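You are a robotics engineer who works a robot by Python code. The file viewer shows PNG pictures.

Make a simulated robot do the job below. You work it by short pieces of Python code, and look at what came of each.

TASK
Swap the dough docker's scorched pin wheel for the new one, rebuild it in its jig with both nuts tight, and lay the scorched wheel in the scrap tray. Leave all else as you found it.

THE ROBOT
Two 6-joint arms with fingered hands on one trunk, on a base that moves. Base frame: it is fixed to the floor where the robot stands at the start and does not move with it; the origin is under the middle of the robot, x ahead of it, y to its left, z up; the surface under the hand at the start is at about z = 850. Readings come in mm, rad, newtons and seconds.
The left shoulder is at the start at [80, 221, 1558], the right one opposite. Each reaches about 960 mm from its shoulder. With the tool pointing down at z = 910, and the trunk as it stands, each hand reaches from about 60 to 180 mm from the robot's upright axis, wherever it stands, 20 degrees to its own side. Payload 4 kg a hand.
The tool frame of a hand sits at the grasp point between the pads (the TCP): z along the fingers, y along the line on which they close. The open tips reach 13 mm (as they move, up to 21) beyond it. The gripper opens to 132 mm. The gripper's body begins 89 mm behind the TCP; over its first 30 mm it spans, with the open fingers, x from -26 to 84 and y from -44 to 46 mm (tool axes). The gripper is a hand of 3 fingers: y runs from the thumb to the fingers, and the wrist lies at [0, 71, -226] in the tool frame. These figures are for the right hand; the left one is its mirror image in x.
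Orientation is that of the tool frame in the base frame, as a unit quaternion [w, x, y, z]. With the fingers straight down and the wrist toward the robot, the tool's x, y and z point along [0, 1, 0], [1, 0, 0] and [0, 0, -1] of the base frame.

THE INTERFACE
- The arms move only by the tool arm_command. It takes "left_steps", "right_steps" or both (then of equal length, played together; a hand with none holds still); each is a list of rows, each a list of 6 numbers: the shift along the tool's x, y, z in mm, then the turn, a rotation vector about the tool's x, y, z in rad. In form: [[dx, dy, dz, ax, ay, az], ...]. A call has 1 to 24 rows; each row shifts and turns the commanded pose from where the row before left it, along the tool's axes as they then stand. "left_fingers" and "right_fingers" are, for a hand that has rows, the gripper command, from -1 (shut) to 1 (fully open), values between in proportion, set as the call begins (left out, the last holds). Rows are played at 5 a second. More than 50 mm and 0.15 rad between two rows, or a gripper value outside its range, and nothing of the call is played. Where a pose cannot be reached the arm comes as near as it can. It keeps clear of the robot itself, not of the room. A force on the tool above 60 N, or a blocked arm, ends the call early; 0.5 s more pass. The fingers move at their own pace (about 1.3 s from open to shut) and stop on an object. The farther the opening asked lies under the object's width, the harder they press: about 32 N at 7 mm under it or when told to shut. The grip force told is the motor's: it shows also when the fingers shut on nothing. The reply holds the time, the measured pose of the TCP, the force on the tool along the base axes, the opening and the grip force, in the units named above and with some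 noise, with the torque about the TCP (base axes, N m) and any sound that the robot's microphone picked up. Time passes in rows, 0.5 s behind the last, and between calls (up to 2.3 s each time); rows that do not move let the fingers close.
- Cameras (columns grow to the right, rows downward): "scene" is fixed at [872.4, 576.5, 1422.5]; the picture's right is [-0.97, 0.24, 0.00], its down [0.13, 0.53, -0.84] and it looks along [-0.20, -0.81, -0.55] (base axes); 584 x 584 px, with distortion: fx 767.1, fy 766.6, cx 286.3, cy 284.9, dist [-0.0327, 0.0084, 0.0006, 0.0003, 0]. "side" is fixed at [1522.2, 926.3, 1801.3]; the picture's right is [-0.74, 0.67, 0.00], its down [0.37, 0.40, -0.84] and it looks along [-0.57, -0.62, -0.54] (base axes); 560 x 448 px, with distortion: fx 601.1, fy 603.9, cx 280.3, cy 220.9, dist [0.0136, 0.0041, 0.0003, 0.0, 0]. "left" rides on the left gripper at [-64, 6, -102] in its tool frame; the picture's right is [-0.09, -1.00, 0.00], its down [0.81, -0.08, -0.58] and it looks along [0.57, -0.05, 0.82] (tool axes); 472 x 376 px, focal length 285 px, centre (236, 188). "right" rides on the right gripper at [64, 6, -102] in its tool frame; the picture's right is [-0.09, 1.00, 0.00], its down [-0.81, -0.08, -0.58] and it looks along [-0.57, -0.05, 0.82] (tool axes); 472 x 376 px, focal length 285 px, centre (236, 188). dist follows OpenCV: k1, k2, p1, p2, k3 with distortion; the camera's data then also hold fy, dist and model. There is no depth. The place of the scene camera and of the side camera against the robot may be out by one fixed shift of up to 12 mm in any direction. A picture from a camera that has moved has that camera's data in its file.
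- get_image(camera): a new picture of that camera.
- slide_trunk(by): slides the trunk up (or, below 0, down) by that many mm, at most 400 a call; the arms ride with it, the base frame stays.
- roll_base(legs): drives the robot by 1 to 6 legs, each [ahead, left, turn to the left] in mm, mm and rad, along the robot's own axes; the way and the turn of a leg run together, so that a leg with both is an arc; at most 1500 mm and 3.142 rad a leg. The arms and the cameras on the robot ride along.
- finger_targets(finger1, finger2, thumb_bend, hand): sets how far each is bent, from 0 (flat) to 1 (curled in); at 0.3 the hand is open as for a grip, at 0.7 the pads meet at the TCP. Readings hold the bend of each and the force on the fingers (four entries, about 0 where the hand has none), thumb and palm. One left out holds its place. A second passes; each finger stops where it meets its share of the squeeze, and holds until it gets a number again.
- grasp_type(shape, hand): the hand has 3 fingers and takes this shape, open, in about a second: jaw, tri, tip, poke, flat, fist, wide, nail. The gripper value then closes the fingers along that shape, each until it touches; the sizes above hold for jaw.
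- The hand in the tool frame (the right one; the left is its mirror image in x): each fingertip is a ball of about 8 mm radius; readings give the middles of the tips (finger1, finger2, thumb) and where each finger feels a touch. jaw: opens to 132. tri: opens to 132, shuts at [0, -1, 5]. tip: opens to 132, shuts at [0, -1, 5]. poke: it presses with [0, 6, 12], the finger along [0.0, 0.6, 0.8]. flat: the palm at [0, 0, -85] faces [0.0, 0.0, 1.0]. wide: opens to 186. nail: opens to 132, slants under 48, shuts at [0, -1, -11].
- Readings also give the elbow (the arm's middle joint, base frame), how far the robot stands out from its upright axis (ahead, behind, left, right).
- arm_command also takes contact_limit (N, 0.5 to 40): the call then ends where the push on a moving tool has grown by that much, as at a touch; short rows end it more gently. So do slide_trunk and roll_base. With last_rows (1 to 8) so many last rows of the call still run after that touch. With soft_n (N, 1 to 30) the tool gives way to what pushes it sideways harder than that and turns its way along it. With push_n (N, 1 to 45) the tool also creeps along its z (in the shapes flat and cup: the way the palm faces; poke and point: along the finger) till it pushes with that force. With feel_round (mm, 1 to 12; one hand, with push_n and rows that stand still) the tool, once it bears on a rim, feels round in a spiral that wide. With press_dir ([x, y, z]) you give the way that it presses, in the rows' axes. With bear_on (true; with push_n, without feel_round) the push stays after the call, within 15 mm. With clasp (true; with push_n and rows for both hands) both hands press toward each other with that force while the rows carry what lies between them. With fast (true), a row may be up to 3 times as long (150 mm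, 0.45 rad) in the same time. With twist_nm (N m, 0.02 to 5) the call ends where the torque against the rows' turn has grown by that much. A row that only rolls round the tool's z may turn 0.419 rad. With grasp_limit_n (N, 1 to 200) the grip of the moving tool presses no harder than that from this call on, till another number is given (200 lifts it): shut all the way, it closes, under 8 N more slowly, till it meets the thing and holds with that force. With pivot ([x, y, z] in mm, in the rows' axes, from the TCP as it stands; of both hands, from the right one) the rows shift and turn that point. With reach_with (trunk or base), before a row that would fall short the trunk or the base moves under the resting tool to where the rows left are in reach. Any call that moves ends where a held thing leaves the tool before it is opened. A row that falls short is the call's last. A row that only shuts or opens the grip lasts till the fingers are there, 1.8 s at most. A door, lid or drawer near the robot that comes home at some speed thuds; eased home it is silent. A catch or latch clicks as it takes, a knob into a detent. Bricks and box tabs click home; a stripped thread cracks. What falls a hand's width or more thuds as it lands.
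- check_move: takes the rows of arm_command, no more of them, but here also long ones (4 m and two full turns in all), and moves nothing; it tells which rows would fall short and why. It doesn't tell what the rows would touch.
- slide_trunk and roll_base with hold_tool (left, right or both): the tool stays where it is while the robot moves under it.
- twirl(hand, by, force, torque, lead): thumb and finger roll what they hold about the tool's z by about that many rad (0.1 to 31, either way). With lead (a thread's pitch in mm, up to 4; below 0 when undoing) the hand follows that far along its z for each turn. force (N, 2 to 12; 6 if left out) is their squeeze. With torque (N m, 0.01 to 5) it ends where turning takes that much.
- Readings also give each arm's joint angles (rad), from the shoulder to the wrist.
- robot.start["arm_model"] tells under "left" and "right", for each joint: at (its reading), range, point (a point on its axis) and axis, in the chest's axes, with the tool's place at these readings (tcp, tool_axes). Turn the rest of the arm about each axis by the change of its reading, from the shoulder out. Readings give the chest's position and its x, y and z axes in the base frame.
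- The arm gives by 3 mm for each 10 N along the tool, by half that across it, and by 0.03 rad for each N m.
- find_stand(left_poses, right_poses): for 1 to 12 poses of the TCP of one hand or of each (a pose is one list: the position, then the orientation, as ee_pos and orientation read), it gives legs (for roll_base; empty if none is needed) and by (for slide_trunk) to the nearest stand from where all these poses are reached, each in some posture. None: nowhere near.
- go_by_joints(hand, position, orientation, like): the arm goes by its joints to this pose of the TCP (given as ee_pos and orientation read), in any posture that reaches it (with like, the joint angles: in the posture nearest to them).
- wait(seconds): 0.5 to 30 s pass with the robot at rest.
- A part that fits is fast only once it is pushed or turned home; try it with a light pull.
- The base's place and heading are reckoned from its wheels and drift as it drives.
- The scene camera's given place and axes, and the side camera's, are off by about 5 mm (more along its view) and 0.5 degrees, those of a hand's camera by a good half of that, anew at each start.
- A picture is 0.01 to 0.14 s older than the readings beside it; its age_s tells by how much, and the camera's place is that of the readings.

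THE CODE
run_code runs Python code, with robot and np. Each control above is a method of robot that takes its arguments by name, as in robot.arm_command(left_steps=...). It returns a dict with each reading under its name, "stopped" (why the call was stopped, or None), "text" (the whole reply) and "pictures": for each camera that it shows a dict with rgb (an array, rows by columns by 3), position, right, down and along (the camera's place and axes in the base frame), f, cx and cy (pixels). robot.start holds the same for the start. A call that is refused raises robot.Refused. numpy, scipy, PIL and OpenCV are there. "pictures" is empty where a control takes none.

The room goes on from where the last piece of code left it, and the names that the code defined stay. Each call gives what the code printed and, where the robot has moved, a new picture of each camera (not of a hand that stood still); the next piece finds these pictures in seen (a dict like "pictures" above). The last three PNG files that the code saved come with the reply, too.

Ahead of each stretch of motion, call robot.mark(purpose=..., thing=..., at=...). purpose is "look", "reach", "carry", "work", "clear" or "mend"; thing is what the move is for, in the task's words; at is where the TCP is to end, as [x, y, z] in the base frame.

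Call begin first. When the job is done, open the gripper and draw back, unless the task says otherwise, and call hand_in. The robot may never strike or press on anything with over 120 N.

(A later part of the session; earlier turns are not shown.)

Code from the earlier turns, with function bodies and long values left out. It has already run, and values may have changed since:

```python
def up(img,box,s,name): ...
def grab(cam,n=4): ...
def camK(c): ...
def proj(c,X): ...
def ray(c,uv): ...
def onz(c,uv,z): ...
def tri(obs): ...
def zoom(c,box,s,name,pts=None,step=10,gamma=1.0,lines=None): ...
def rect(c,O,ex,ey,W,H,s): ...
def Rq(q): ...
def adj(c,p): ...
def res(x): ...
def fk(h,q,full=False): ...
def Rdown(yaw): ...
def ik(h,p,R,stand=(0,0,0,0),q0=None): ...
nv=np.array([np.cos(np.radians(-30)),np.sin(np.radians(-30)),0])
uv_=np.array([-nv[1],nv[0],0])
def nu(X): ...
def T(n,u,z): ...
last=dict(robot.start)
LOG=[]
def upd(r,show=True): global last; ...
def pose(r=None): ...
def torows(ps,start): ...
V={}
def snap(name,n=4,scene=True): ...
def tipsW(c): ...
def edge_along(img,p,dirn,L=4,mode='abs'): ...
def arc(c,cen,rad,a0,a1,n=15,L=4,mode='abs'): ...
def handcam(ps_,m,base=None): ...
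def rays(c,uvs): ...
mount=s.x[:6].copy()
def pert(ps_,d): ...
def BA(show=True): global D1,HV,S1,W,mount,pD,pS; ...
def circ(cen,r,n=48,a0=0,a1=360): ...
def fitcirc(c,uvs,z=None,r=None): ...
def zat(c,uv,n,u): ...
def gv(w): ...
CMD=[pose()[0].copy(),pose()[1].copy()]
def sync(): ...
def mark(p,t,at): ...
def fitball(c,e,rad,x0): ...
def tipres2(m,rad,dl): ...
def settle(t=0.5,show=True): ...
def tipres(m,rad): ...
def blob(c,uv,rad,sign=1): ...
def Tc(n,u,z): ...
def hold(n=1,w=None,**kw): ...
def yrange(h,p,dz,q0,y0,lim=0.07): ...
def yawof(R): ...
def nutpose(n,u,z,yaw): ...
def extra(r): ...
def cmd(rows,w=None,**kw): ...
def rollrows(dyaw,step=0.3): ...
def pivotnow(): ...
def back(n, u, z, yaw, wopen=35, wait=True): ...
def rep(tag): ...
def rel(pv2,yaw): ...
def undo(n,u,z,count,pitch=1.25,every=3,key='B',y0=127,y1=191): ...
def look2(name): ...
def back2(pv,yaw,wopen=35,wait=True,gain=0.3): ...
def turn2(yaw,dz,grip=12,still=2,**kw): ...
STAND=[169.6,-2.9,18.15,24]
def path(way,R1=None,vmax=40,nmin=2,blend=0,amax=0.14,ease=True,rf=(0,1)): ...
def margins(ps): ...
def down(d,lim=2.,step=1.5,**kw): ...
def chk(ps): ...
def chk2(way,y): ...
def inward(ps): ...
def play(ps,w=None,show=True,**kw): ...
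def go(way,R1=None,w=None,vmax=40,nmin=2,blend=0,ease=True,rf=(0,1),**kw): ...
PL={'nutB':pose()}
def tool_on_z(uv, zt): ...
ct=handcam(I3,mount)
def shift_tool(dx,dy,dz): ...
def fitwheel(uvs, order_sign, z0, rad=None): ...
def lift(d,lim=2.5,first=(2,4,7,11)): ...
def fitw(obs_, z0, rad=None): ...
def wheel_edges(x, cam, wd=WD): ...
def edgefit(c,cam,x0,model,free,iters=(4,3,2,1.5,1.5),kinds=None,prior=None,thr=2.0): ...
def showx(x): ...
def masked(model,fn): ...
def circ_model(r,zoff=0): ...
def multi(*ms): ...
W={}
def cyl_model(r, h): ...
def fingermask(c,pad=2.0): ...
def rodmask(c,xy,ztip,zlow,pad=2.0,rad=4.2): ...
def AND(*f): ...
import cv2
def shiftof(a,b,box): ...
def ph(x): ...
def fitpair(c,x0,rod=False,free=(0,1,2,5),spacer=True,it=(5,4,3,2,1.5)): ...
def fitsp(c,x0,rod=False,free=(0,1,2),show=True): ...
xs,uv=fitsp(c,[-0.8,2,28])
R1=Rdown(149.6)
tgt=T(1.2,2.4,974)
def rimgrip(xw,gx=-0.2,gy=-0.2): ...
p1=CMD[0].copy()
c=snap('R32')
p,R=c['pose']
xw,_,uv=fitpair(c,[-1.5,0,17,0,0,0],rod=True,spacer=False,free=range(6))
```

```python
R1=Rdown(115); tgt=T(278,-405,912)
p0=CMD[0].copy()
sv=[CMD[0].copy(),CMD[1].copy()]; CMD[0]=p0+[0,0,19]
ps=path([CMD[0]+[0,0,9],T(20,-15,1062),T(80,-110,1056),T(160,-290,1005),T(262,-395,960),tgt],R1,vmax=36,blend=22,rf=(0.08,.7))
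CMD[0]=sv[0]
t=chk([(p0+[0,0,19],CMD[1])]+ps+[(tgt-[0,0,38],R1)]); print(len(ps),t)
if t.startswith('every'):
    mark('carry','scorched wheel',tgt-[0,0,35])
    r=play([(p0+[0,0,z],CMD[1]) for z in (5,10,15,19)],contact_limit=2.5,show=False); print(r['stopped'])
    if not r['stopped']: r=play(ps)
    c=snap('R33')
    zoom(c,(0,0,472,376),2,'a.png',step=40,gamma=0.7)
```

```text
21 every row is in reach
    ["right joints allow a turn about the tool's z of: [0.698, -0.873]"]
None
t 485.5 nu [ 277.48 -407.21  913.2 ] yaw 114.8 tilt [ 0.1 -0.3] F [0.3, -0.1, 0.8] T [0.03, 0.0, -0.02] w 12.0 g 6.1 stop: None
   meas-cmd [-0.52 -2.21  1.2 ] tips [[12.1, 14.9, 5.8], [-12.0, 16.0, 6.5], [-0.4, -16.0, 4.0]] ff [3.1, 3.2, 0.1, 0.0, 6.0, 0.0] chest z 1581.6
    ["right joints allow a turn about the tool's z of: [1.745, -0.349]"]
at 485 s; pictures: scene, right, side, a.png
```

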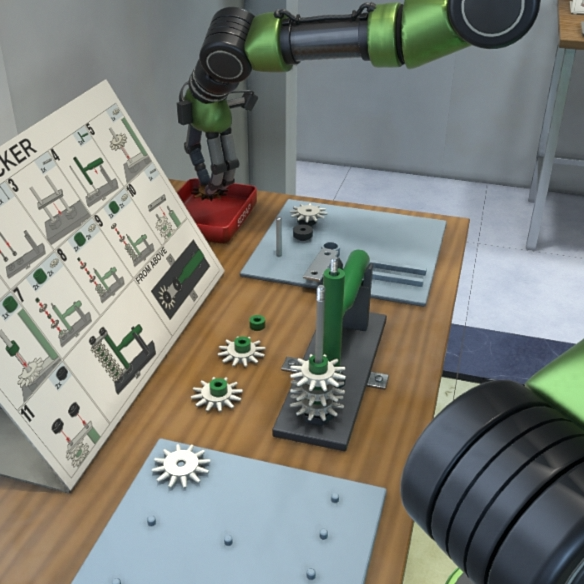

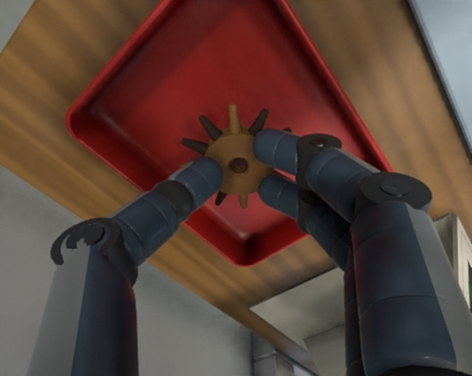

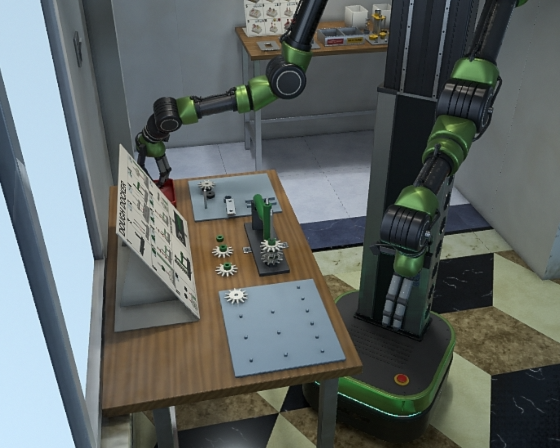

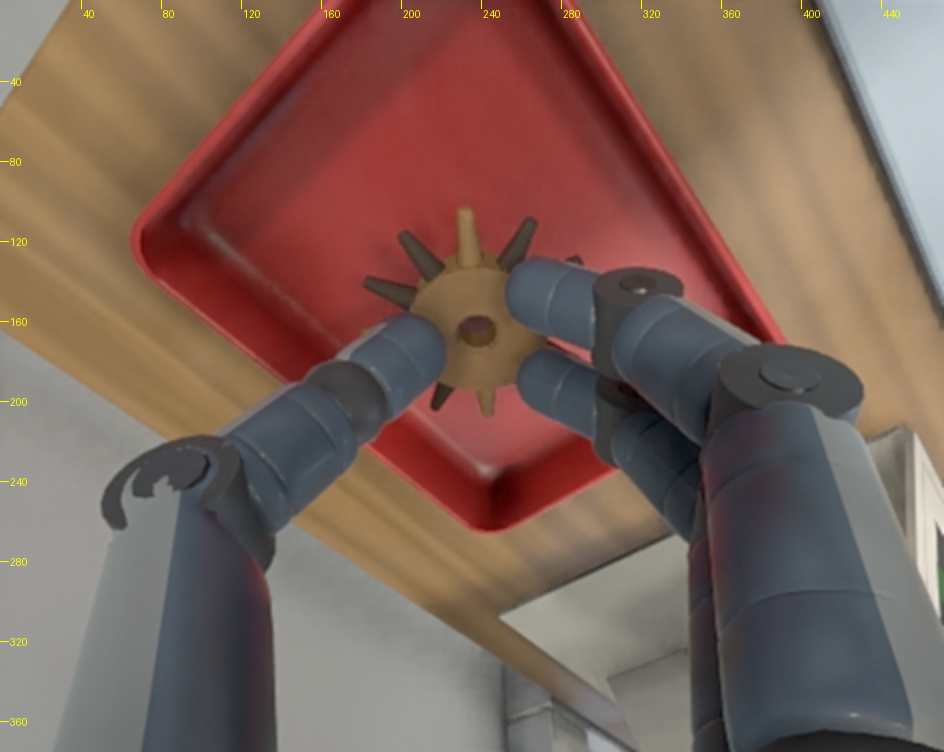

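```python
hc=handcam(c['pose'],mount)
print([nu(onz(hc,uv,880)) for uv in((68,122),(245,263),(283,2),(390,172),(160,2))])
r=go(CMD[0]-[0,0,29],nmin=3)
r=down(13,lim=1.2,step=1.5)
if r['stopped']:
    mark('clear','scorched wheel',CMD[0]+[0,0,40])
    r=hold(1,w=24)
    r=go(CMD[0]+[0,0,40],nmin=3)
c=snap('R34')
zoom(c,(60,0,420,300),2.6,'a.png',step=40,gamma=0.7)
# new wheel from the earlier picture
cc=V['R22']; p,R=cc['pose']; P0=R.T@(T(110.5,112.7,861)-p)
best=None
for a in np.radians([0,7.5,15,22.5]):
    o=edgefit(cc,ct,[*P0,0,0,a],wheel_edges,[0,1,2,5],iters=(5,4,3,2,1.5),kinds=[0,2])
    if best is None or o[1]<best[1]: best=o
print(showx(best[0]),best[1:3],nu(p+R@best[0][:3]),yawof(R)-ph(best[0]))
zoom(cc,(200,270,330,350),7,'b.png',step=20,pts=best[3])
```

```text
[array([ 335.14, -472.22,  880.  ]), array([ 333.61, -332.52,  880.  ]), array([ 223.05, -444.03,  880.  ]), array([ 223.08, -339.45,  880.  ]), array([ 260.86, -475.98,  880.  ])]
t 486.6 nu [ 277.51 -406.86  886.3 ] yaw 114.8 tilt [ 0.1 -0.3] F [0.1, 0.4, -0.6] T [0.0, -0.03, 0.03] w 12.0 g 5.7 stop: None
   meas-cmd [-0.49 -1.86  3.3 ] tips [[12.1, 14.9, 5.8], [-12.0, 16.0, 6.5], [-0.4, -16.0, 4.0]] ff [3.2, 3.2, 0.1, 0.1, 5.9, 0.0] chest z 1581.6
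    ["right joints allow a turn about the tool's z of: [1.396, -0.349]"]
t 488.7 nu [ 278.42 -405.64  877.  ] yaw 114.8 tilt [ 0.2 -0.3] F [0.0, 0.0, 0.6] T [0.0, 0.0, 0.02] w 12.0 g 6.0 stop: stopped in row 8 (right hand): the force on the tool changed by as much as was asked; the commanded pose now lies on the row's line, as far along as the tool got
   meas-cmd [0. 0. 0.] tips [[12.1, 14.9, 5.8], [-12.0, 16.0, 6.5], [-0.4, -16.0, 4.0]] ff [3.1, 4.8, 0.0, 0.0, 6.3, 0.0] chest z 1581.6
    ["right joints allow a turn about the tool's z of: [1.222, -0.349]", "stopped in row 8 (right hand): the force on the tool changed by as much as was asked; the commanded pose now lies on the row's line, as far along as the tool got"]
t 489.7 nu [ 278.16 -405.79  876.7 ] yaw 114.8 tilt [ 0.1 -0.3] F [0.3, -0.5, -0.2] T [0.04, -0.03, -0.01] w 25.7 g 0.0 stop: None
   meas-cmd [-0.26 -0.15 -0.3 ] tips [[12.7, 19.9, 4.7], [-11.6, 19.3, 5.2], [-0.3, -22.3, 4.4]] ff [0.0, 0.1, 0.0, 0.0, 0.0, 0.0] chest z 1581.6
    ["right joints allow a turn about the tool's z of: [1.222, -0.349]"]
t 491.0 nu [ 276.9 -406.4  916.4] yaw 114.8 tilt [ 0.1 -0.3] F [0.0, -0.7, 0.2] T [-0.02, -0.02, -0.05] w 26.0 g 0.0 stop: None
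   meas-cmd [-1.52 -0.76 -0.6 ] tips [[12.7, 19.9, 4.7], [-11.6, 19.3, 5.2], [-0.3, -22.3, 4.4]] ff [0.1, 0.0, 0.1, 0.0, 0.1, 0.1] chest z 1581.6
    ["right joints allow a turn about the tool's z of: [1.92, -0.349]"]
(array([-115.69,    8.62,    6.25]), array([0., 0.]), np.float64(10.9)) (np.float64(0.2718887007568442), np.int64(151)) [112.18 110.52 866.57] 138.7169546473724
at 491 s; pictures: scene, right, side, a.png, b.png
```

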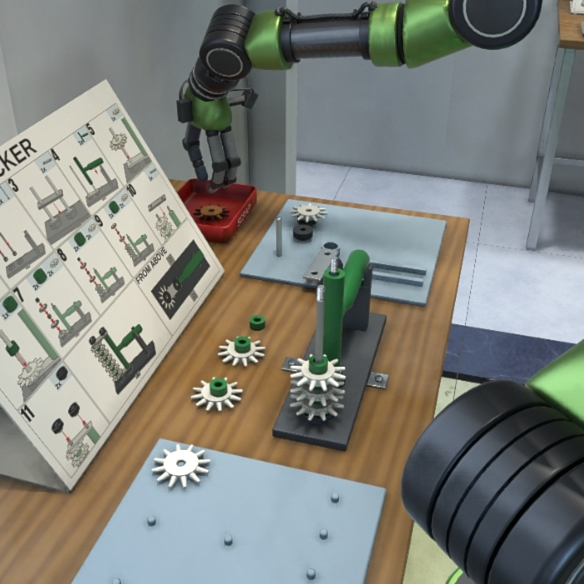

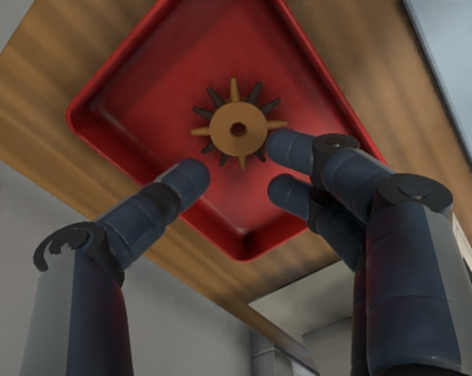

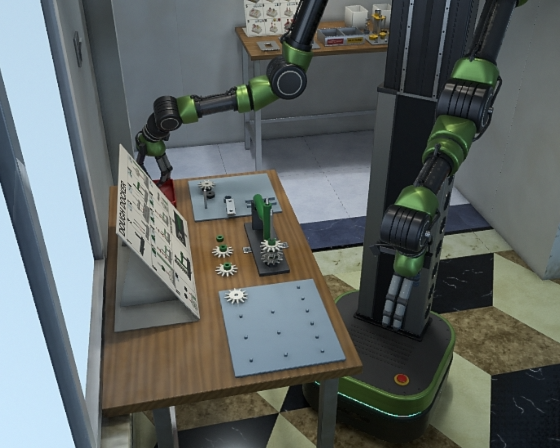

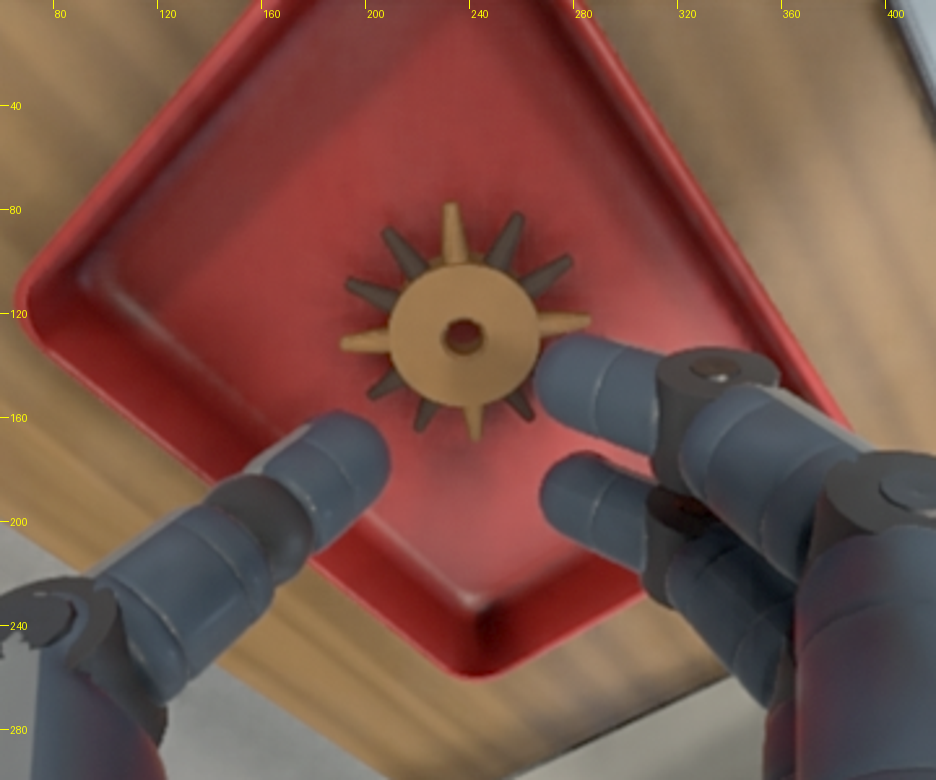

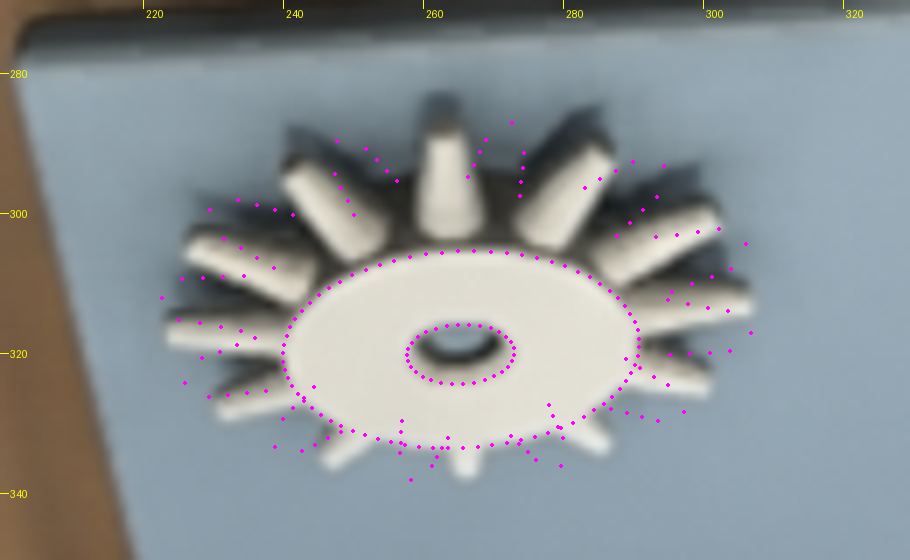

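```python
o=edgefit(cc,ct,[*best[0][:3],0,0,0],wheel_edges,[0,1,2,5],iters=(3,2,1.5,1.5),kinds=[0,1,2])
print(showx(o[0]),o[1:3],nu(p+R@o[0][:3]),yawof(R)-ph(o[0]))
zoom(cc,(200,270,330,350),7,'b.png',step=20,pts=o[3])
R1=Rdown(149.5); tgt=T(111,112,897)
ps=path([CMD[0]+[0,0,25],T(230,-372,975),T(135,-285,985),T(118,-100,965),T(112,70,945),tgt+[0,0,25]],R1,vmax=45,blend=30,rf=(0.25,.75)); print(len(ps),chk(ps))
print(chk(ps+[(tgt,R1),(tgt-[0,0,22],R1)]))
```

```text
(array([-116.87,    8.62,    6.99]), array([0., 0.]), np.float64(29.5)) (np.float64(0.2606346675685074), np.int64(188)) [112.18 111.7  865.82] 150.08856421315397
19 every row is in reach
every row is in reach
at 491 s; pictures: scene, side, b.png
```

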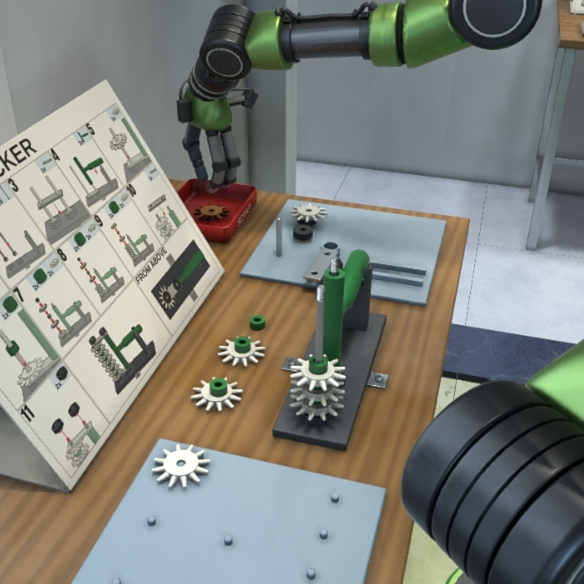

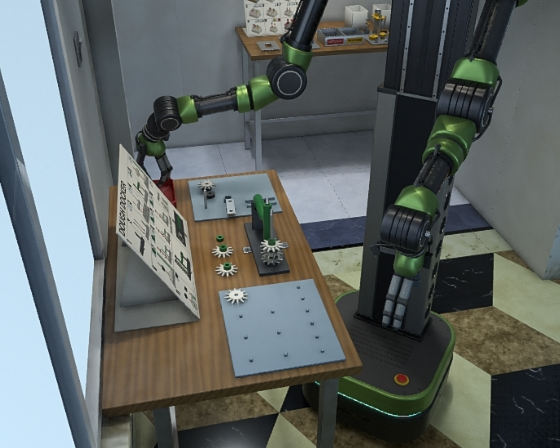

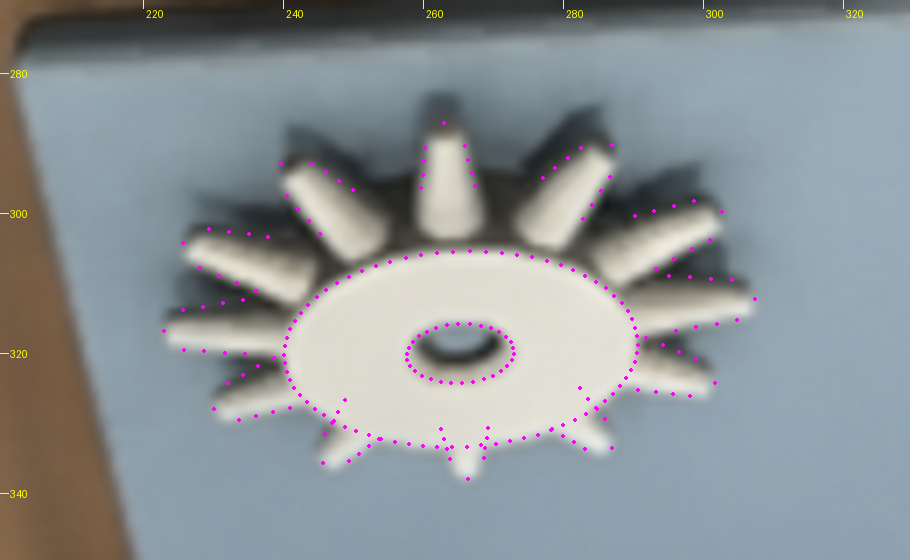

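```python
m=margins(ps+[(tgt,R1),(tgt-[0,0,16],R1)]); print(m.round(2))
for dz in (24,10,0,-15,-30):
    STAND[3]=dz; print(dz,ik('right',tgt-[0,0,16],R1,STAND,np.array(last['right_joint angles'])), ik('right',T(1,2,1062),R1,STAND,np.array(last['right_joint angles']))[1])
print(LOG[-1]['right_joint angles'],[l['right_joint angles'] for l in LOG if abs(l['time_s']-446.9)<.2])
```

```text
[ 0.64  0.62  0.62  0.64  0.67  0.67  0.68  0.72  0.77  0.78  0.78  0.79
  0.82  0.85  0.86  0.88  0.91  0.83  0.69  0.47 -9.  ]
24 (array([-0.19,  0.75,  0.  ,  0.21, -0.9 , -0.79, -1.5 ]), -9) 0.43744260860929574
10 (array([-0.19,  0.63,  0.  ,  0.48, -0.79, -0.89, -1.66]), np.float64(0.4493842442614961)) 0.4047394498461643
0 (array([-0.19,  0.59,  0.  ,  0.59, -0.75, -0.94, -1.72]), np.float64(0.5589060177127836)) 0.3813659813177217
-15 (array([-0.19,  0.55,  0.  ,  0.71, -0.72, -1.  , -1.78]), np.float64(0.6789882954026972)) 0.3462890146995876
-30 (array([-0.19,  0.52,  0.  ,  0.81, -0.69, -1.05, -1.84]), np.float64(0.7739957436491861)) 0.31120470951108437
[0.867, 0.222, 0.0, 1.22, -0.48, -0.885, -2.354] [[-0.045, 0.251, 0.0, 1.044, -0.674, -0.935, -1.936]]
at 491 s; pictures: none, as the robot has not moved
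```

```python
R1=Rdown(150); tgt=T(111.8,112,930)
mark('reach','new pin wheel',T(111.8,112,882))
r=go([CMD[0]+[0,0,25],T(230,-372,975),T(135,-285,985),T(118,-100,968),T(112,70,950),tgt],R1,vmax=45,blend=30,rf=(0.25,.75))
z0=last['chest position'][2]
r=upd(robot.slide_trunk(by=-30)); print(r['chest position'],z0,r['left_ee_pos'])
sync()
c=snap('R35'); p,R=c['pose']
xw,_,uv=fitpair(c,[0,0,p[2]-865,0,0,0],spacer=False,it=(7,5,4,3,2,1.5))
zoom(c,(160,70,330,230),5.5,'a.png',step=20,gamma=0.8,pts=uv)
```

```text
t 496.0 nu [112.06 111.11 929.5 ] yaw 150.1 tilt [-0.3 -0.1] F [0.5, -0.9, 0.4] T [-0.02, 0.02, -0.03] w 26.0 g 0.1 stop: None
   meas-cmd [ 0.26 -0.89 -0.5 ] tips [[12.7, 19.9, 4.7], [-11.6, 19.3, 5.2], [-0.3, -22.3, 4.4]] ff [0.0, 0.0, 0.0, 0.0, 0.0, 0.0] chest z 1581.8
    ["right joints allow a turn about the tool's z of: [0.524, -0.698]"]
t 497.2 nu [109.87 110.89 898.9 ] yaw 150.1 tilt [-0.2 -0. ] F [0.0, 0.5, -0.4] T [0.01, 0.02, 0.02] w 26.0 g 0.0 stop: None
[176.5, -1.0, 1553.2] 1581.8 [673.1, 394.4, 936.3]
wheel (array([-2.48,  0.48, 37.19]), array([0., 0.]), np.float64(0.2)) 0.23 132 [109.28 113.35 861.71]
at 497 s; pictures: scene, right, left, side, a.png
```

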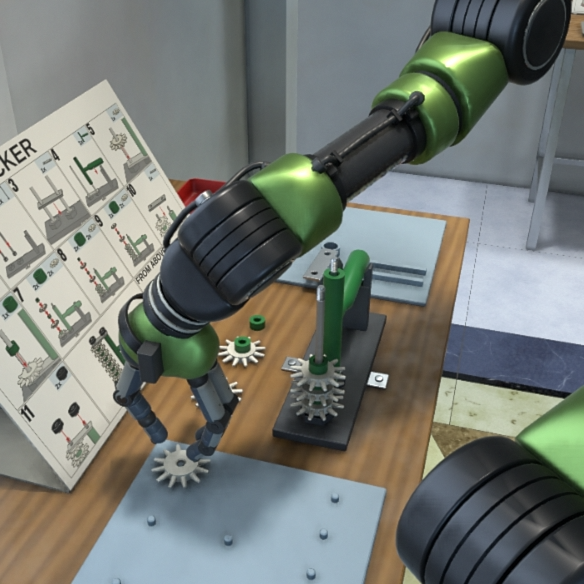

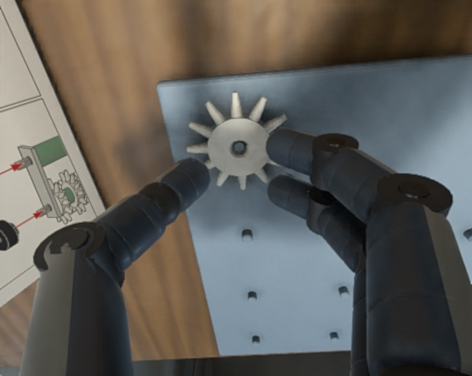

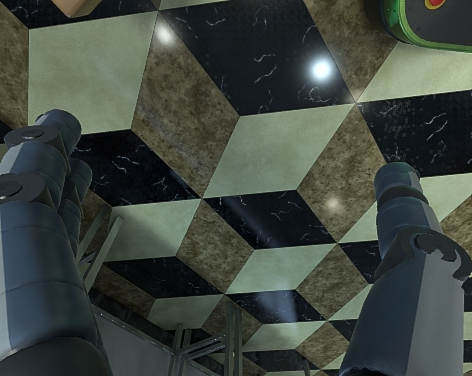

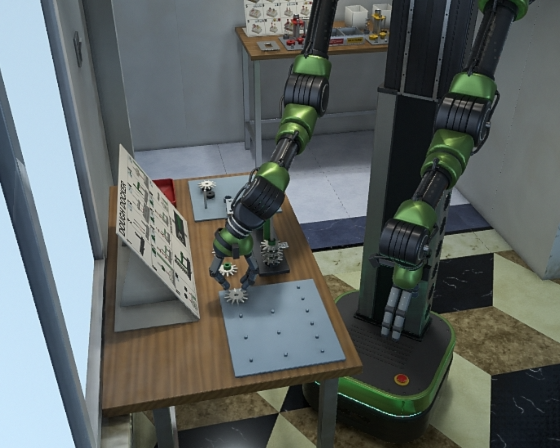

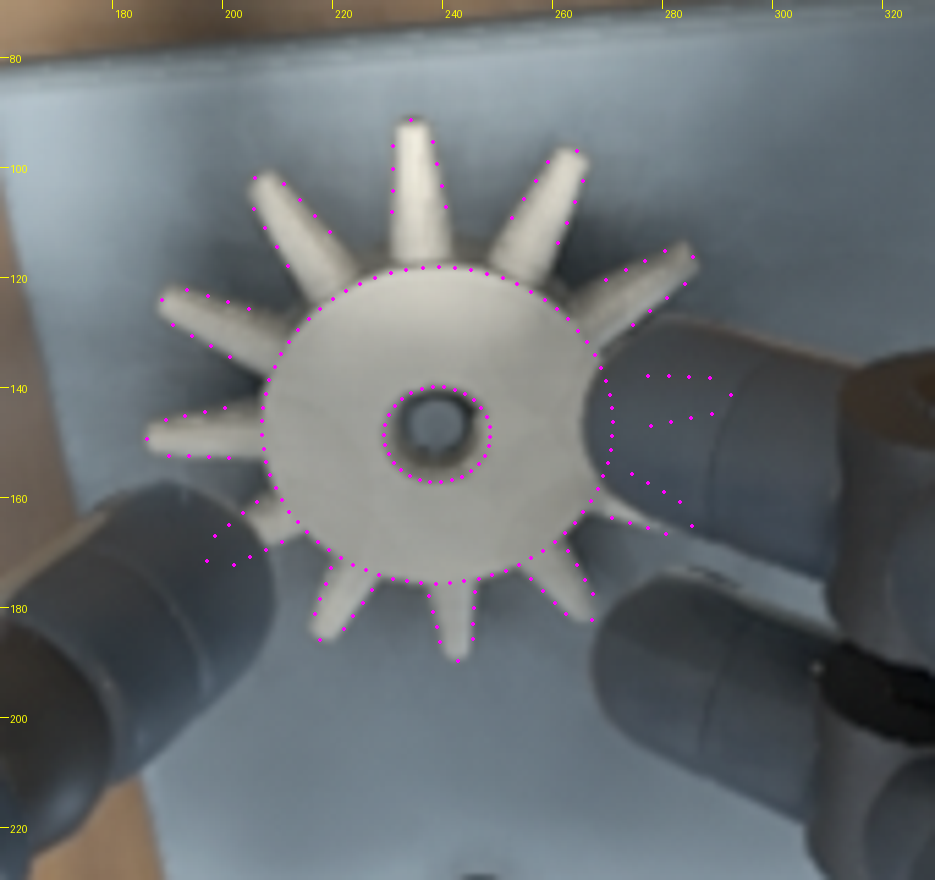

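```python
def rimtouch(xw,gx=-0.2,gy=-0.2,w=None):
    p1=shift_tool(xw[0]-gx,xw[1]-gy,xw[2]-19.5)
    ps=path([p1],nmin=4)+[(p1-[0,0,0.8*k],CMD[1]) for k in range(1,12)]
    r=play(ps,w=w,contact_limit=1.5)
    if not r['stopped']: raise RuntimeError('no touch')
def rimclose(dx=0,dy=0):
    r=play([(shift_tool(dx,dy,0.6),CMD[1])]*3,w=0,grasp_limit_n=6); print(last.get('right_touch'))
rimtouch(xw,w=22)
c=snap('R36'); xw,_,uv=fitpair(c,[0,0,16.5,0,0,0],spacer=False)
zoom(c,(160,90,330,250),5.5,'a.png',step=20,gamma=0.8,pts=uv)
if abs(xw[0])<1.6 and abs(xw[1])<1.6:
    rimclose()
    c=snap('R37'); xw,_,uv=fitpair(c,xw,spacer=False)
    zoom(c,(160,90,330,250),5.5,'b.png',step=20,gamma=0.8,pts=uv)
```

```text
t 499.8 nu [111.25 113.31 879.7 ] yaw 150.1 tilt [-0.2 -0. ] F [-0.1, 0.2, 0.9] T [-0.04, 0.0, 0.0] w 21.6 g 0.0 stop: stopped in row 10 (right hand): the force on the tool changed by as much as was asked; the commanded pose now lies on the row's line, as far along as the tool got
   meas-cmd [0. 0. 0.] tips [[12.7, 19.7, 4.2], [-12.2, 19.1, 4.8], [-0.1, -19.1, 3.9]] ff [0.1, 0.0, 0.0, 0.1, 1.0, 0.0] chest z 1553.1
    ["right joints allow a turn about the tool's z of: [0.349, -0.873]", "stopped in row 10 (right hand): the force on the tool changed by as much as was asked; the commanded pose now lies on the row's line, as far along as the tool got"]
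wheel (array([-0.1 ,  0.18, 16.48]), array([0., 0.]), np.float64(0.2)) 0.26 92 [111.02 113.4  863.22]
t 500.9 nu [110.64 113.76 879.3 ] yaw 150.1 tilt [-0.2 -0. ] F [-0.7, 0.4, 1.6] T [-0.02, -0.03, 0.0] w 13.1 g 5.8 stop: None
   meas-cmd [-0.61  0.46  0.2 ] tips [[11.6, 15.1, 5.8], [-11.7, 15.2, 5.6], [-0.6, -16.1, 4.6]] ff [3.9, 3.3, 0.1, 0.1, 6.6, 0.0] chest z 1553.1
    ["right joints allow a turn about the tool's z of: [0.349, -0.873]"]
[[7.1, 14.0, 13.4], [-7.2, 13.7, 14.0], [0.6, -16.8, 15.0]]
wheel (array([-0.19, -0.36, 17.26]), array([0., 0.]), np.float64(0.3)) 0.26 78 [110.96 113.94 862.04]
at 501 s; pictures: scene, right, side, a.png, b.png
```

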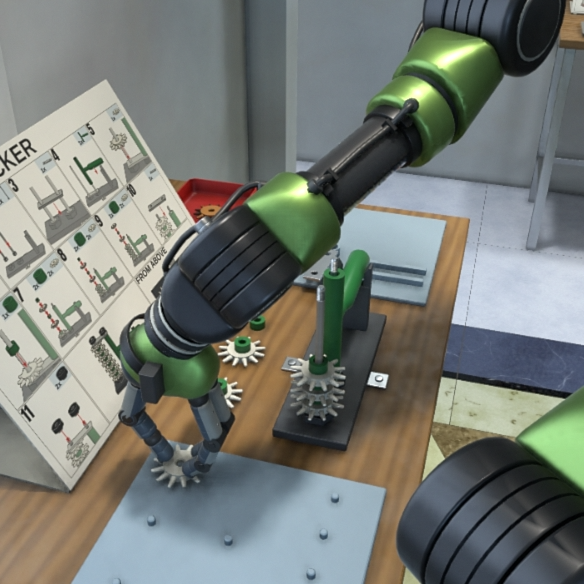

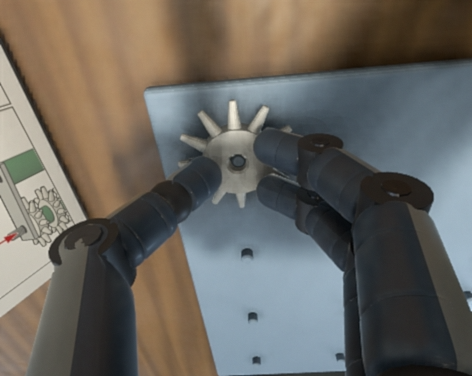

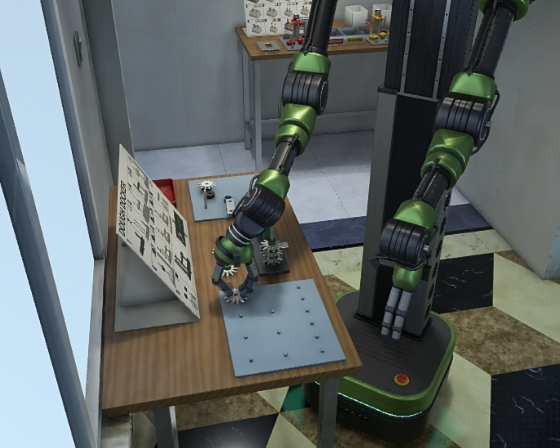

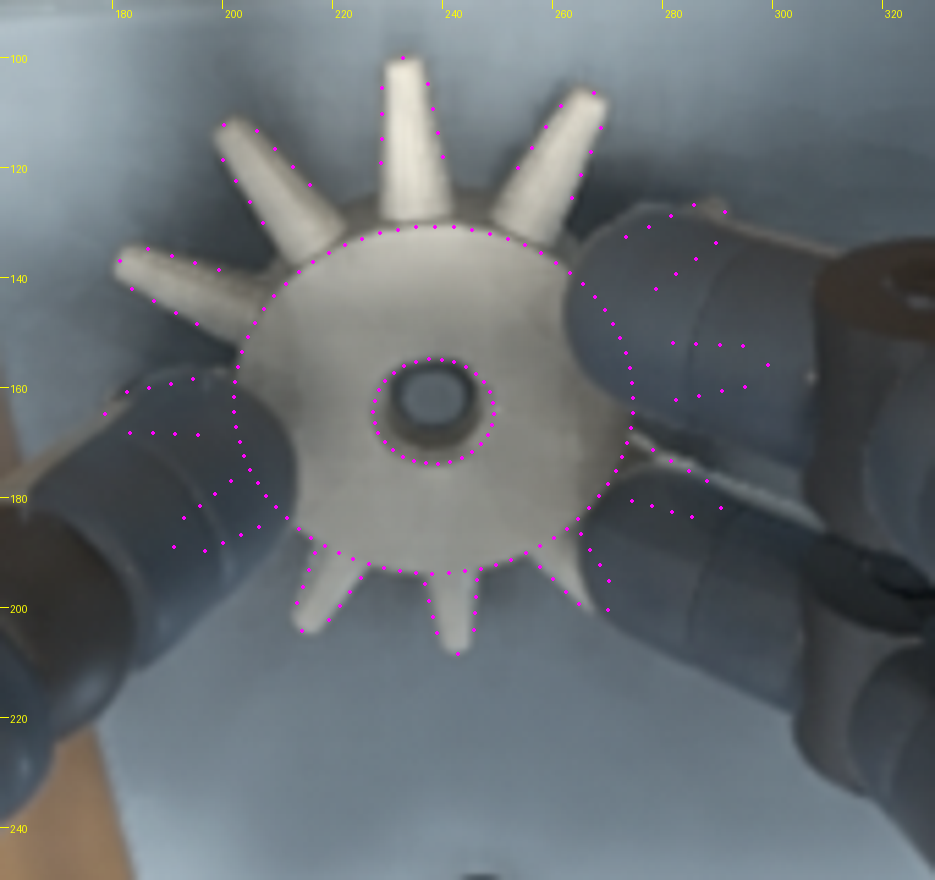

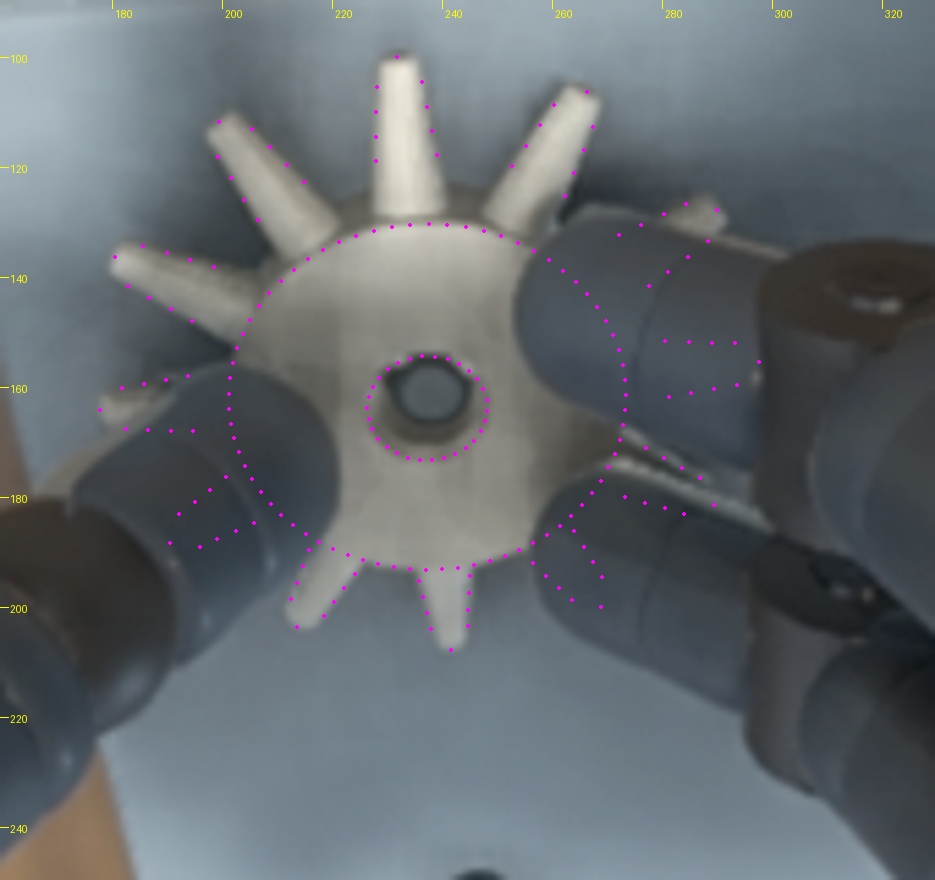

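```python
mark('carry','new pin wheel',T(1.3,2.4,958))
r=play([(CMD[0]+[0,0,z],CMD[1]) for z in (2,4,7,11,15)],contact_limit=3); print(last.get('right_touch'))
assert not r['stopped'] and last['right_width']>10
r=upd(robot.slide_trunk(by=30)); print(r['chest position'],r['trunk travel left (down, up)'] if 'trunk travel left (down, up)' in r else ''); sync()
tgt=T(1.3,40,1057)
r=go([CMD[0]+[0,0,30],T(80,98,1025),T(22,62,1057),tgt],Rdown(150),vmax=32,blend=22)
c=snap('R38'); p,R=c['pose']
xw,_,uv=fitpair(c,xw,spacer=False,free=range(6))
zoom(c,(140,0,340,230),4.2,'a.png',step=20,gamma=0.8,pts=np.r_[uv,proj(ct,np.array([R.T@(T(1.3,2.4,1026)-p),R.T@(T(1,-52.6,1026)-p)]))])
```

```text
t 502.6 nu [110.61 113.63 893.6 ] yaw 150.1 tilt [-0.3 -0.1] F [-0.5, -0.4, 0.4] T [-0.01, 0.0, -0.01] w 13.0 g 5.9 stop: None
   meas-cmd [-0.64  0.32 -0.5 ] tips [[11.6, 15.1, 5.8], [-11.7, 15.2, 5.6], [-0.6, -16.1, 4.6]] ff [3.4, 3.1, 0.0, 0.0, 5.9, 0.0] chest z 1553.1
    ["right joints allow a turn about the tool's z of: [0.524, -0.698]"]
[[7.1, 14.9, 13.7], [-7.4, 14.1, 14.8], [-0.7, -16.4, 15.4]]
t 503.9 nu [110.5  114.61 923.6 ] yaw 150.1 tilt [-0.3 -0.1] F [0.2, -0.1, 0.0] T [0.01, -0.01, -0.04] w 13.0 g 6.4 stop: None
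[178.0, 0.5, 1581.9] [-836.0, 4.0]
t 506.2 nu [   1.07   38.95 1058.4 ] yaw 150.1 tilt [0.1 0.1] F [-0.6, 0.5, 0.8] T [0.0, -0.03, 0.0] w 13.0 g 6.2 stop: None
   meas-cmd [-0.23 -1.05  1.4 ] tips [[11.6, 15.1, 5.8], [-11.7, 15.2, 5.6], [-0.6, -16.1, 4.6]] ff [2.8, 2.8, 0.0, 0.0, 5.3, 0.0] chest z 1582.2
    ["right joints allow a turn about the tool's z of: [0.698, -0.873]"]
wheel (array([-0.49, -0.45, 17.84]), array([-0.9, -0.6]), np.float64(0.2)) 0.2 78 [   1.53   39.48 1040.57]
at 506 s; pictures: scene, right, left, side, a.png
```

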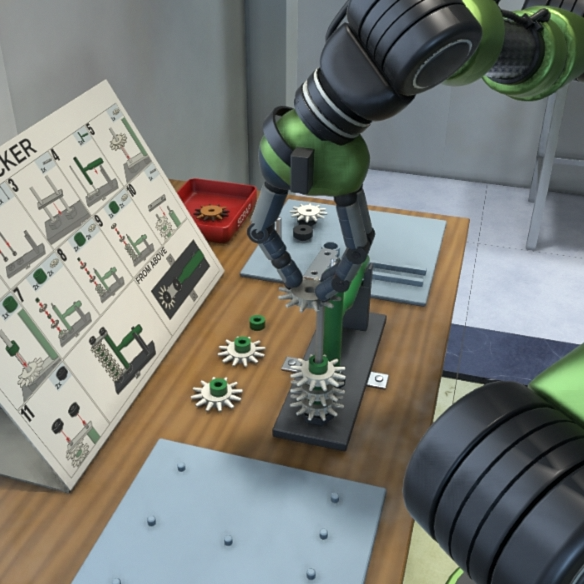

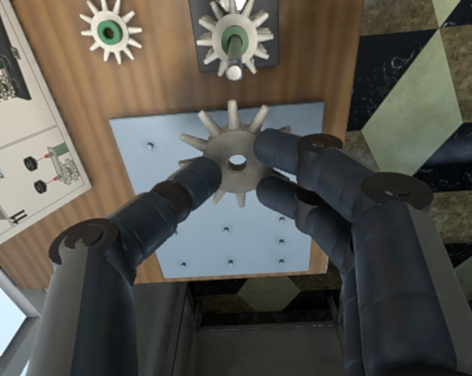

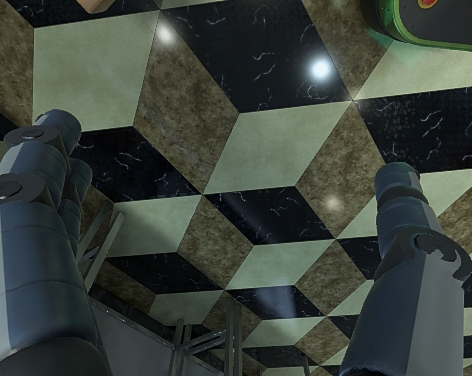

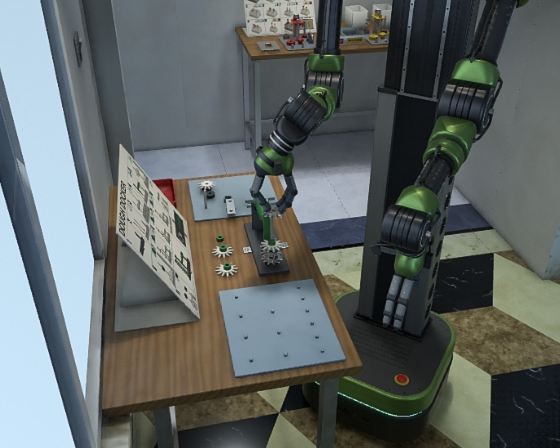

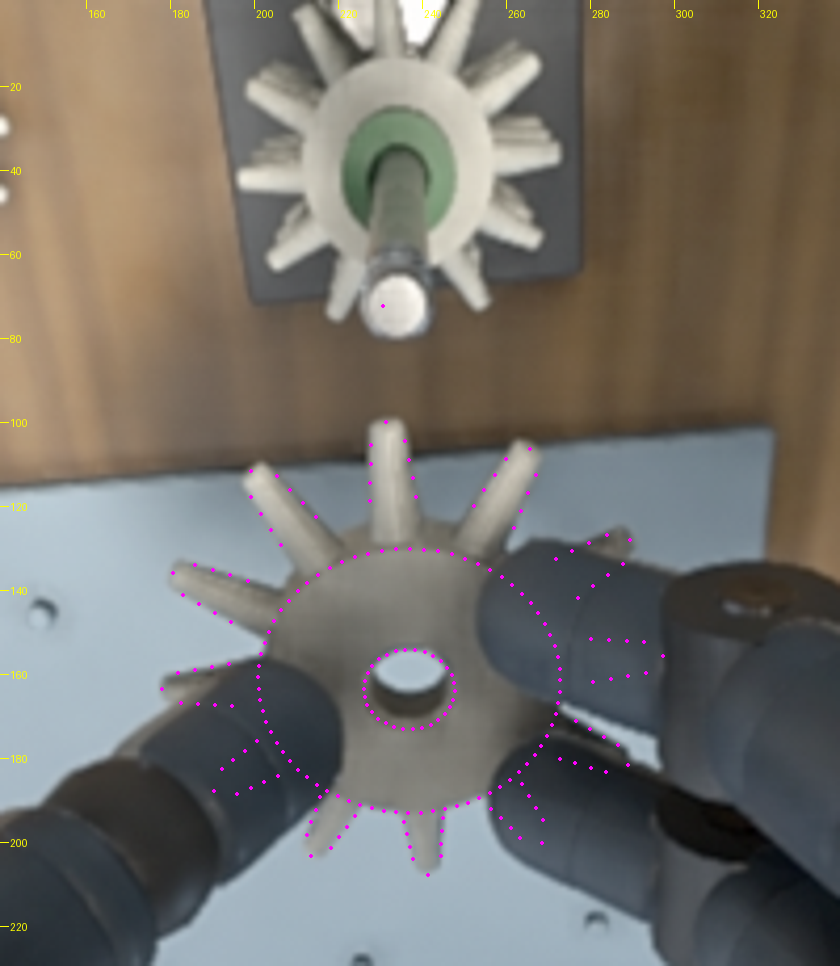

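```python
def fittip(c,uv0,z):
    xt,med,n,uv=edgefit(c,ct,[*tool_on_z(uv0,z),0,0,0],circ_model(3),[0,1],iters=(2,1.5,1.2)); return xt[:3],med
ZT=1026.
tipA,med=fittip(c,(233.7,72),p[2]-ZT); print('tip',tipA,med,nu(p+R@tipA))
xl,med,n,uvl=edgefit(c,ct,[*(R.T@(T(1,2.4,920)-p)),0,0,0],masked(wheel_edges,lambda uv:(uv[:,1]>2)&~((np.abs(uv[:,0]-234)<10)&(uv[:,1]>33))),[0,1,5],iters=(5,4,3,2,1.5),kinds=[0]); print('low wheel',xl[:3],med,n,nu(p+R@xl[:3]))
dA=R@(tipA-xl[:3]); print('tip - low wheel',dA@nv,dA@uv_)
hold_xy=xw[:2].copy()
p1=shift_tool(tipA[0]-hold_xy[0],tipA[1]-hold_xy[1],tipA[2]-(xw[2]+4)-4.5)
r=go([CMD[0]+0.7*(p1-CMD[0])+[0,0,3],p1],nmin=4,blend=6)
c=snap('R39'); p,R=c['pose']
zoom(c,(160,0,320,220),4.5,'a.png',step=20,gamma=0.8,pts=proj(ct,np.array([R.T@(T(1,2.4,z)-p) for z in (920,940,960,980,1000,1026)])))
zoom(c['S'],(280,240,370,330),10,'b.png',step=10,gamma=0.7)
```

```text
tip [36.38  1.45 32.4 ] 0.23464691724712963 [  -0.29    2.63 1025.94]
low wheel [ 36.3    1.07 138.34] 0.17281430773750184 61 [  0.2    2.89 920.  ]
tip - low wheel -0.48719051091150545 -0.2637653049914829
t 507.6 nu [  -0.84    2.86 1052.4 ] yaw 150.1 tilt [-0.1  0.1] F [0.0, -0.3, -0.3] T [-0.04, 0.02, 0.01] w 13.0 g 5.9 stop: None
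   meas-cmd [-0.24 -0.27  1.46] tips [[11.6, 15.1, 5.8], [-11.7, 15.2, 5.6], [-0.6, -16.1, 4.6]] ff [2.8, 3.0, 0.0, 0.0, 5.3, 0.1] chest z 1582.2
    ["right joints allow a turn about the tool's z of: [0.698, -0.873]"]
at 508 s; pictures: scene, right, side, a.png, b.png
```

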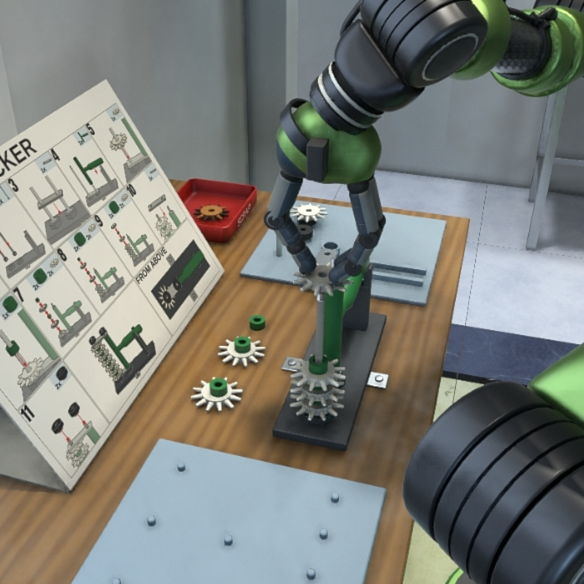

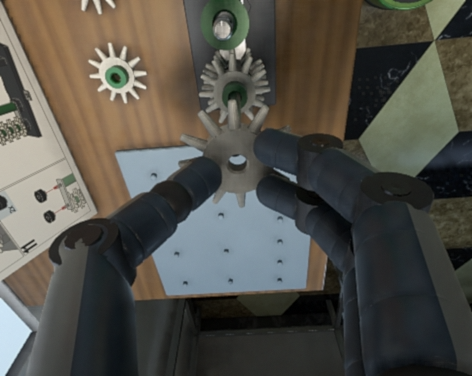

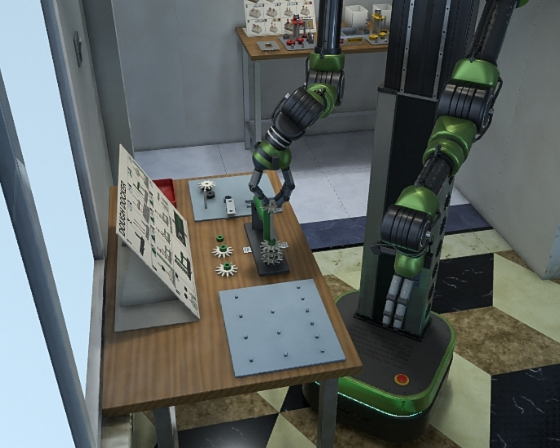

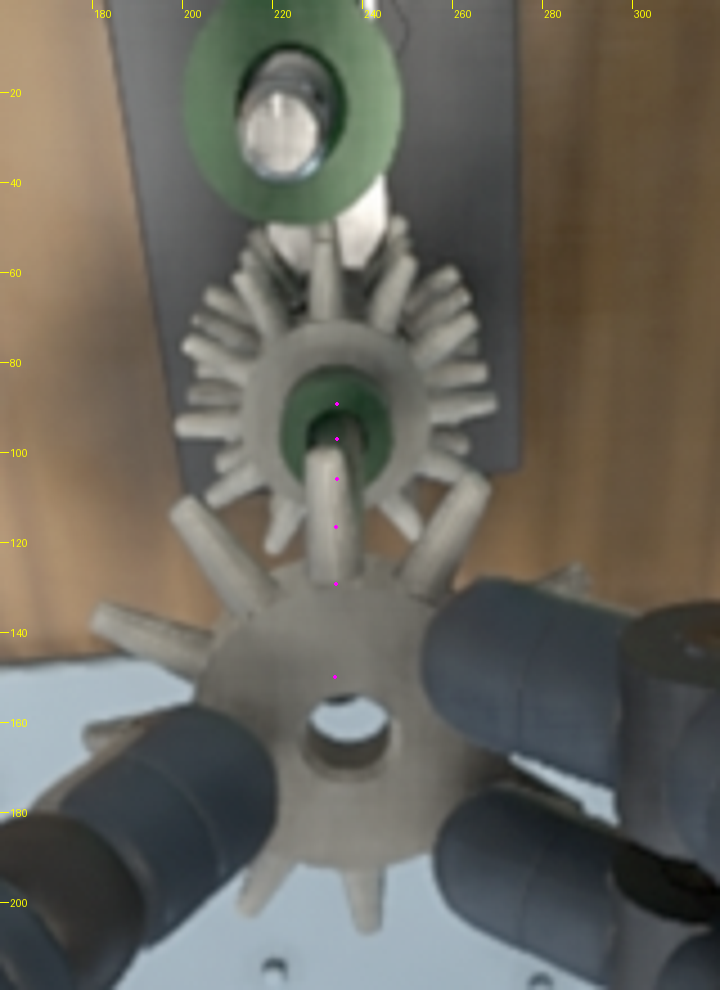

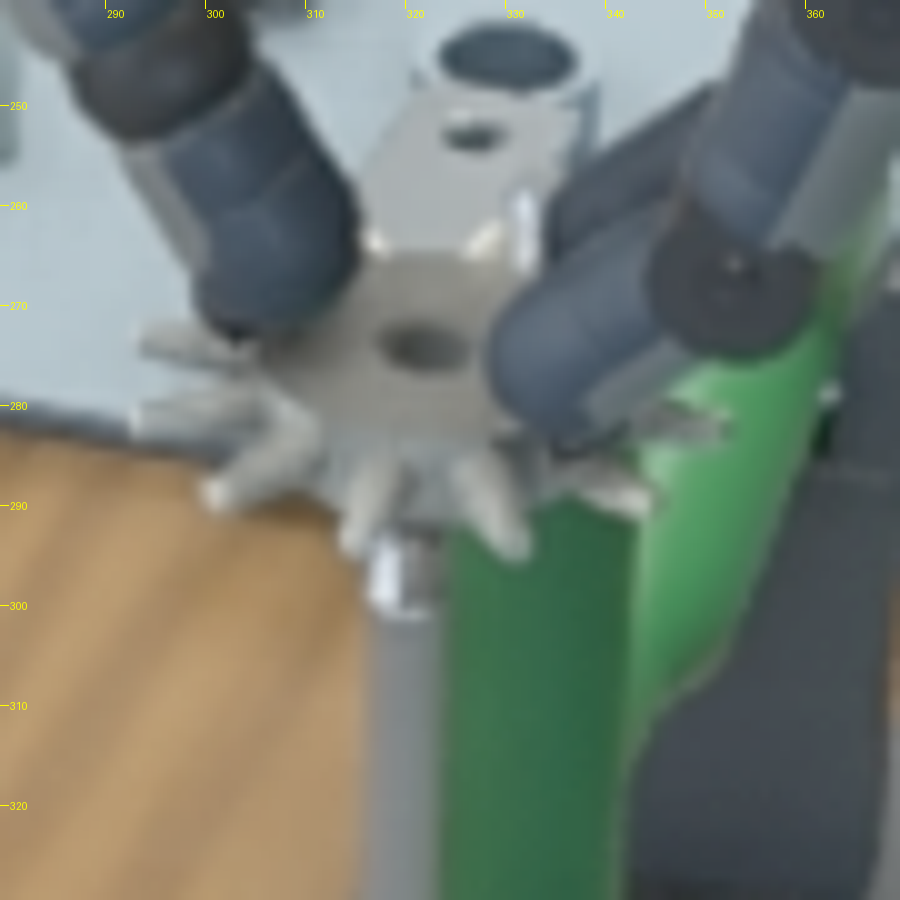

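```python
def heldmask(xh,rad=18.5,pins=True):
    a=np.radians(np.arange(0,360,10)); pts=[xh[:3]+np.array([rr*np.cos(t),rr*np.sin(t),z]) for t in a for rr in (rad,) for z in(-4,4)]
    hull=cv2.convexHull(proj(ct,np.array(pts)).astype(np.float32))
    pp=[]
    if pins:
        for k in range(12):
            t=xh[5]+k*np.pi/6
            pp+=[xh[:3]+np.array([rr*np.cos(t),rr*np.sin(t),0]) for rr in np.linspace(17,29,9)]
        pp=proj(ct,np.array(pp))
    def f(uv):
        ok=np.array([cv2.pointPolygonTest(hull,(float(u),float(v)),False)<0 for u,v in uv])
        if pins: ok&=(np.linalg.norm(uv[:,None]-pp[None],axis=2)>8).all(1)
        return ok
    return f
xl2,med,n,uvl=edgefit(c,ct,[*(R.T@(T(0.2,2.9,920)-p)),0,0,xl[5]],masked(wheel_edges,heldmask(xw)),[0,1,5],iters=(4,3,2,1.5),kinds=[0]); print('low wheel',xl2[:3],med,n)
print('tip in tool',xl2[:3]+R.T@dA,'hole',xw[:2])
tB,med=fittip(c,(221.3,28.5),p[2]-ZT); print('B',tB,nu(p+R@tB),med)
zoom(c,(180,0,290,130),7,'a.png',step=20,gamma=0.8,pts=np.r_[uvl[:72],proj(ct,circ_model(3)(np.r_[tB,0,0,0],ct)[0])[::3]])
sc=c['S']; print(proj(sc,np.array([T(0,0,1030),T(1,0,1030),T(0,1,1030),T(0,0,1031)])))
```

```text
low wheel [ -1.07  -2.51 132.4 ] 0.18038614712705137 60
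tip in tool [-0.91 -1.84 26.46] hole [-0.49 -0.45]
B [54.58 -1.66 26.4 ] [   0.87  -51.69 1025.94] 0.2180518971933651
[[322.18 282.24]
 [321.16 282.08]
 [321.93 282.79]
 [322.21 281.36]]
at 508 s; pictures: a.png
```

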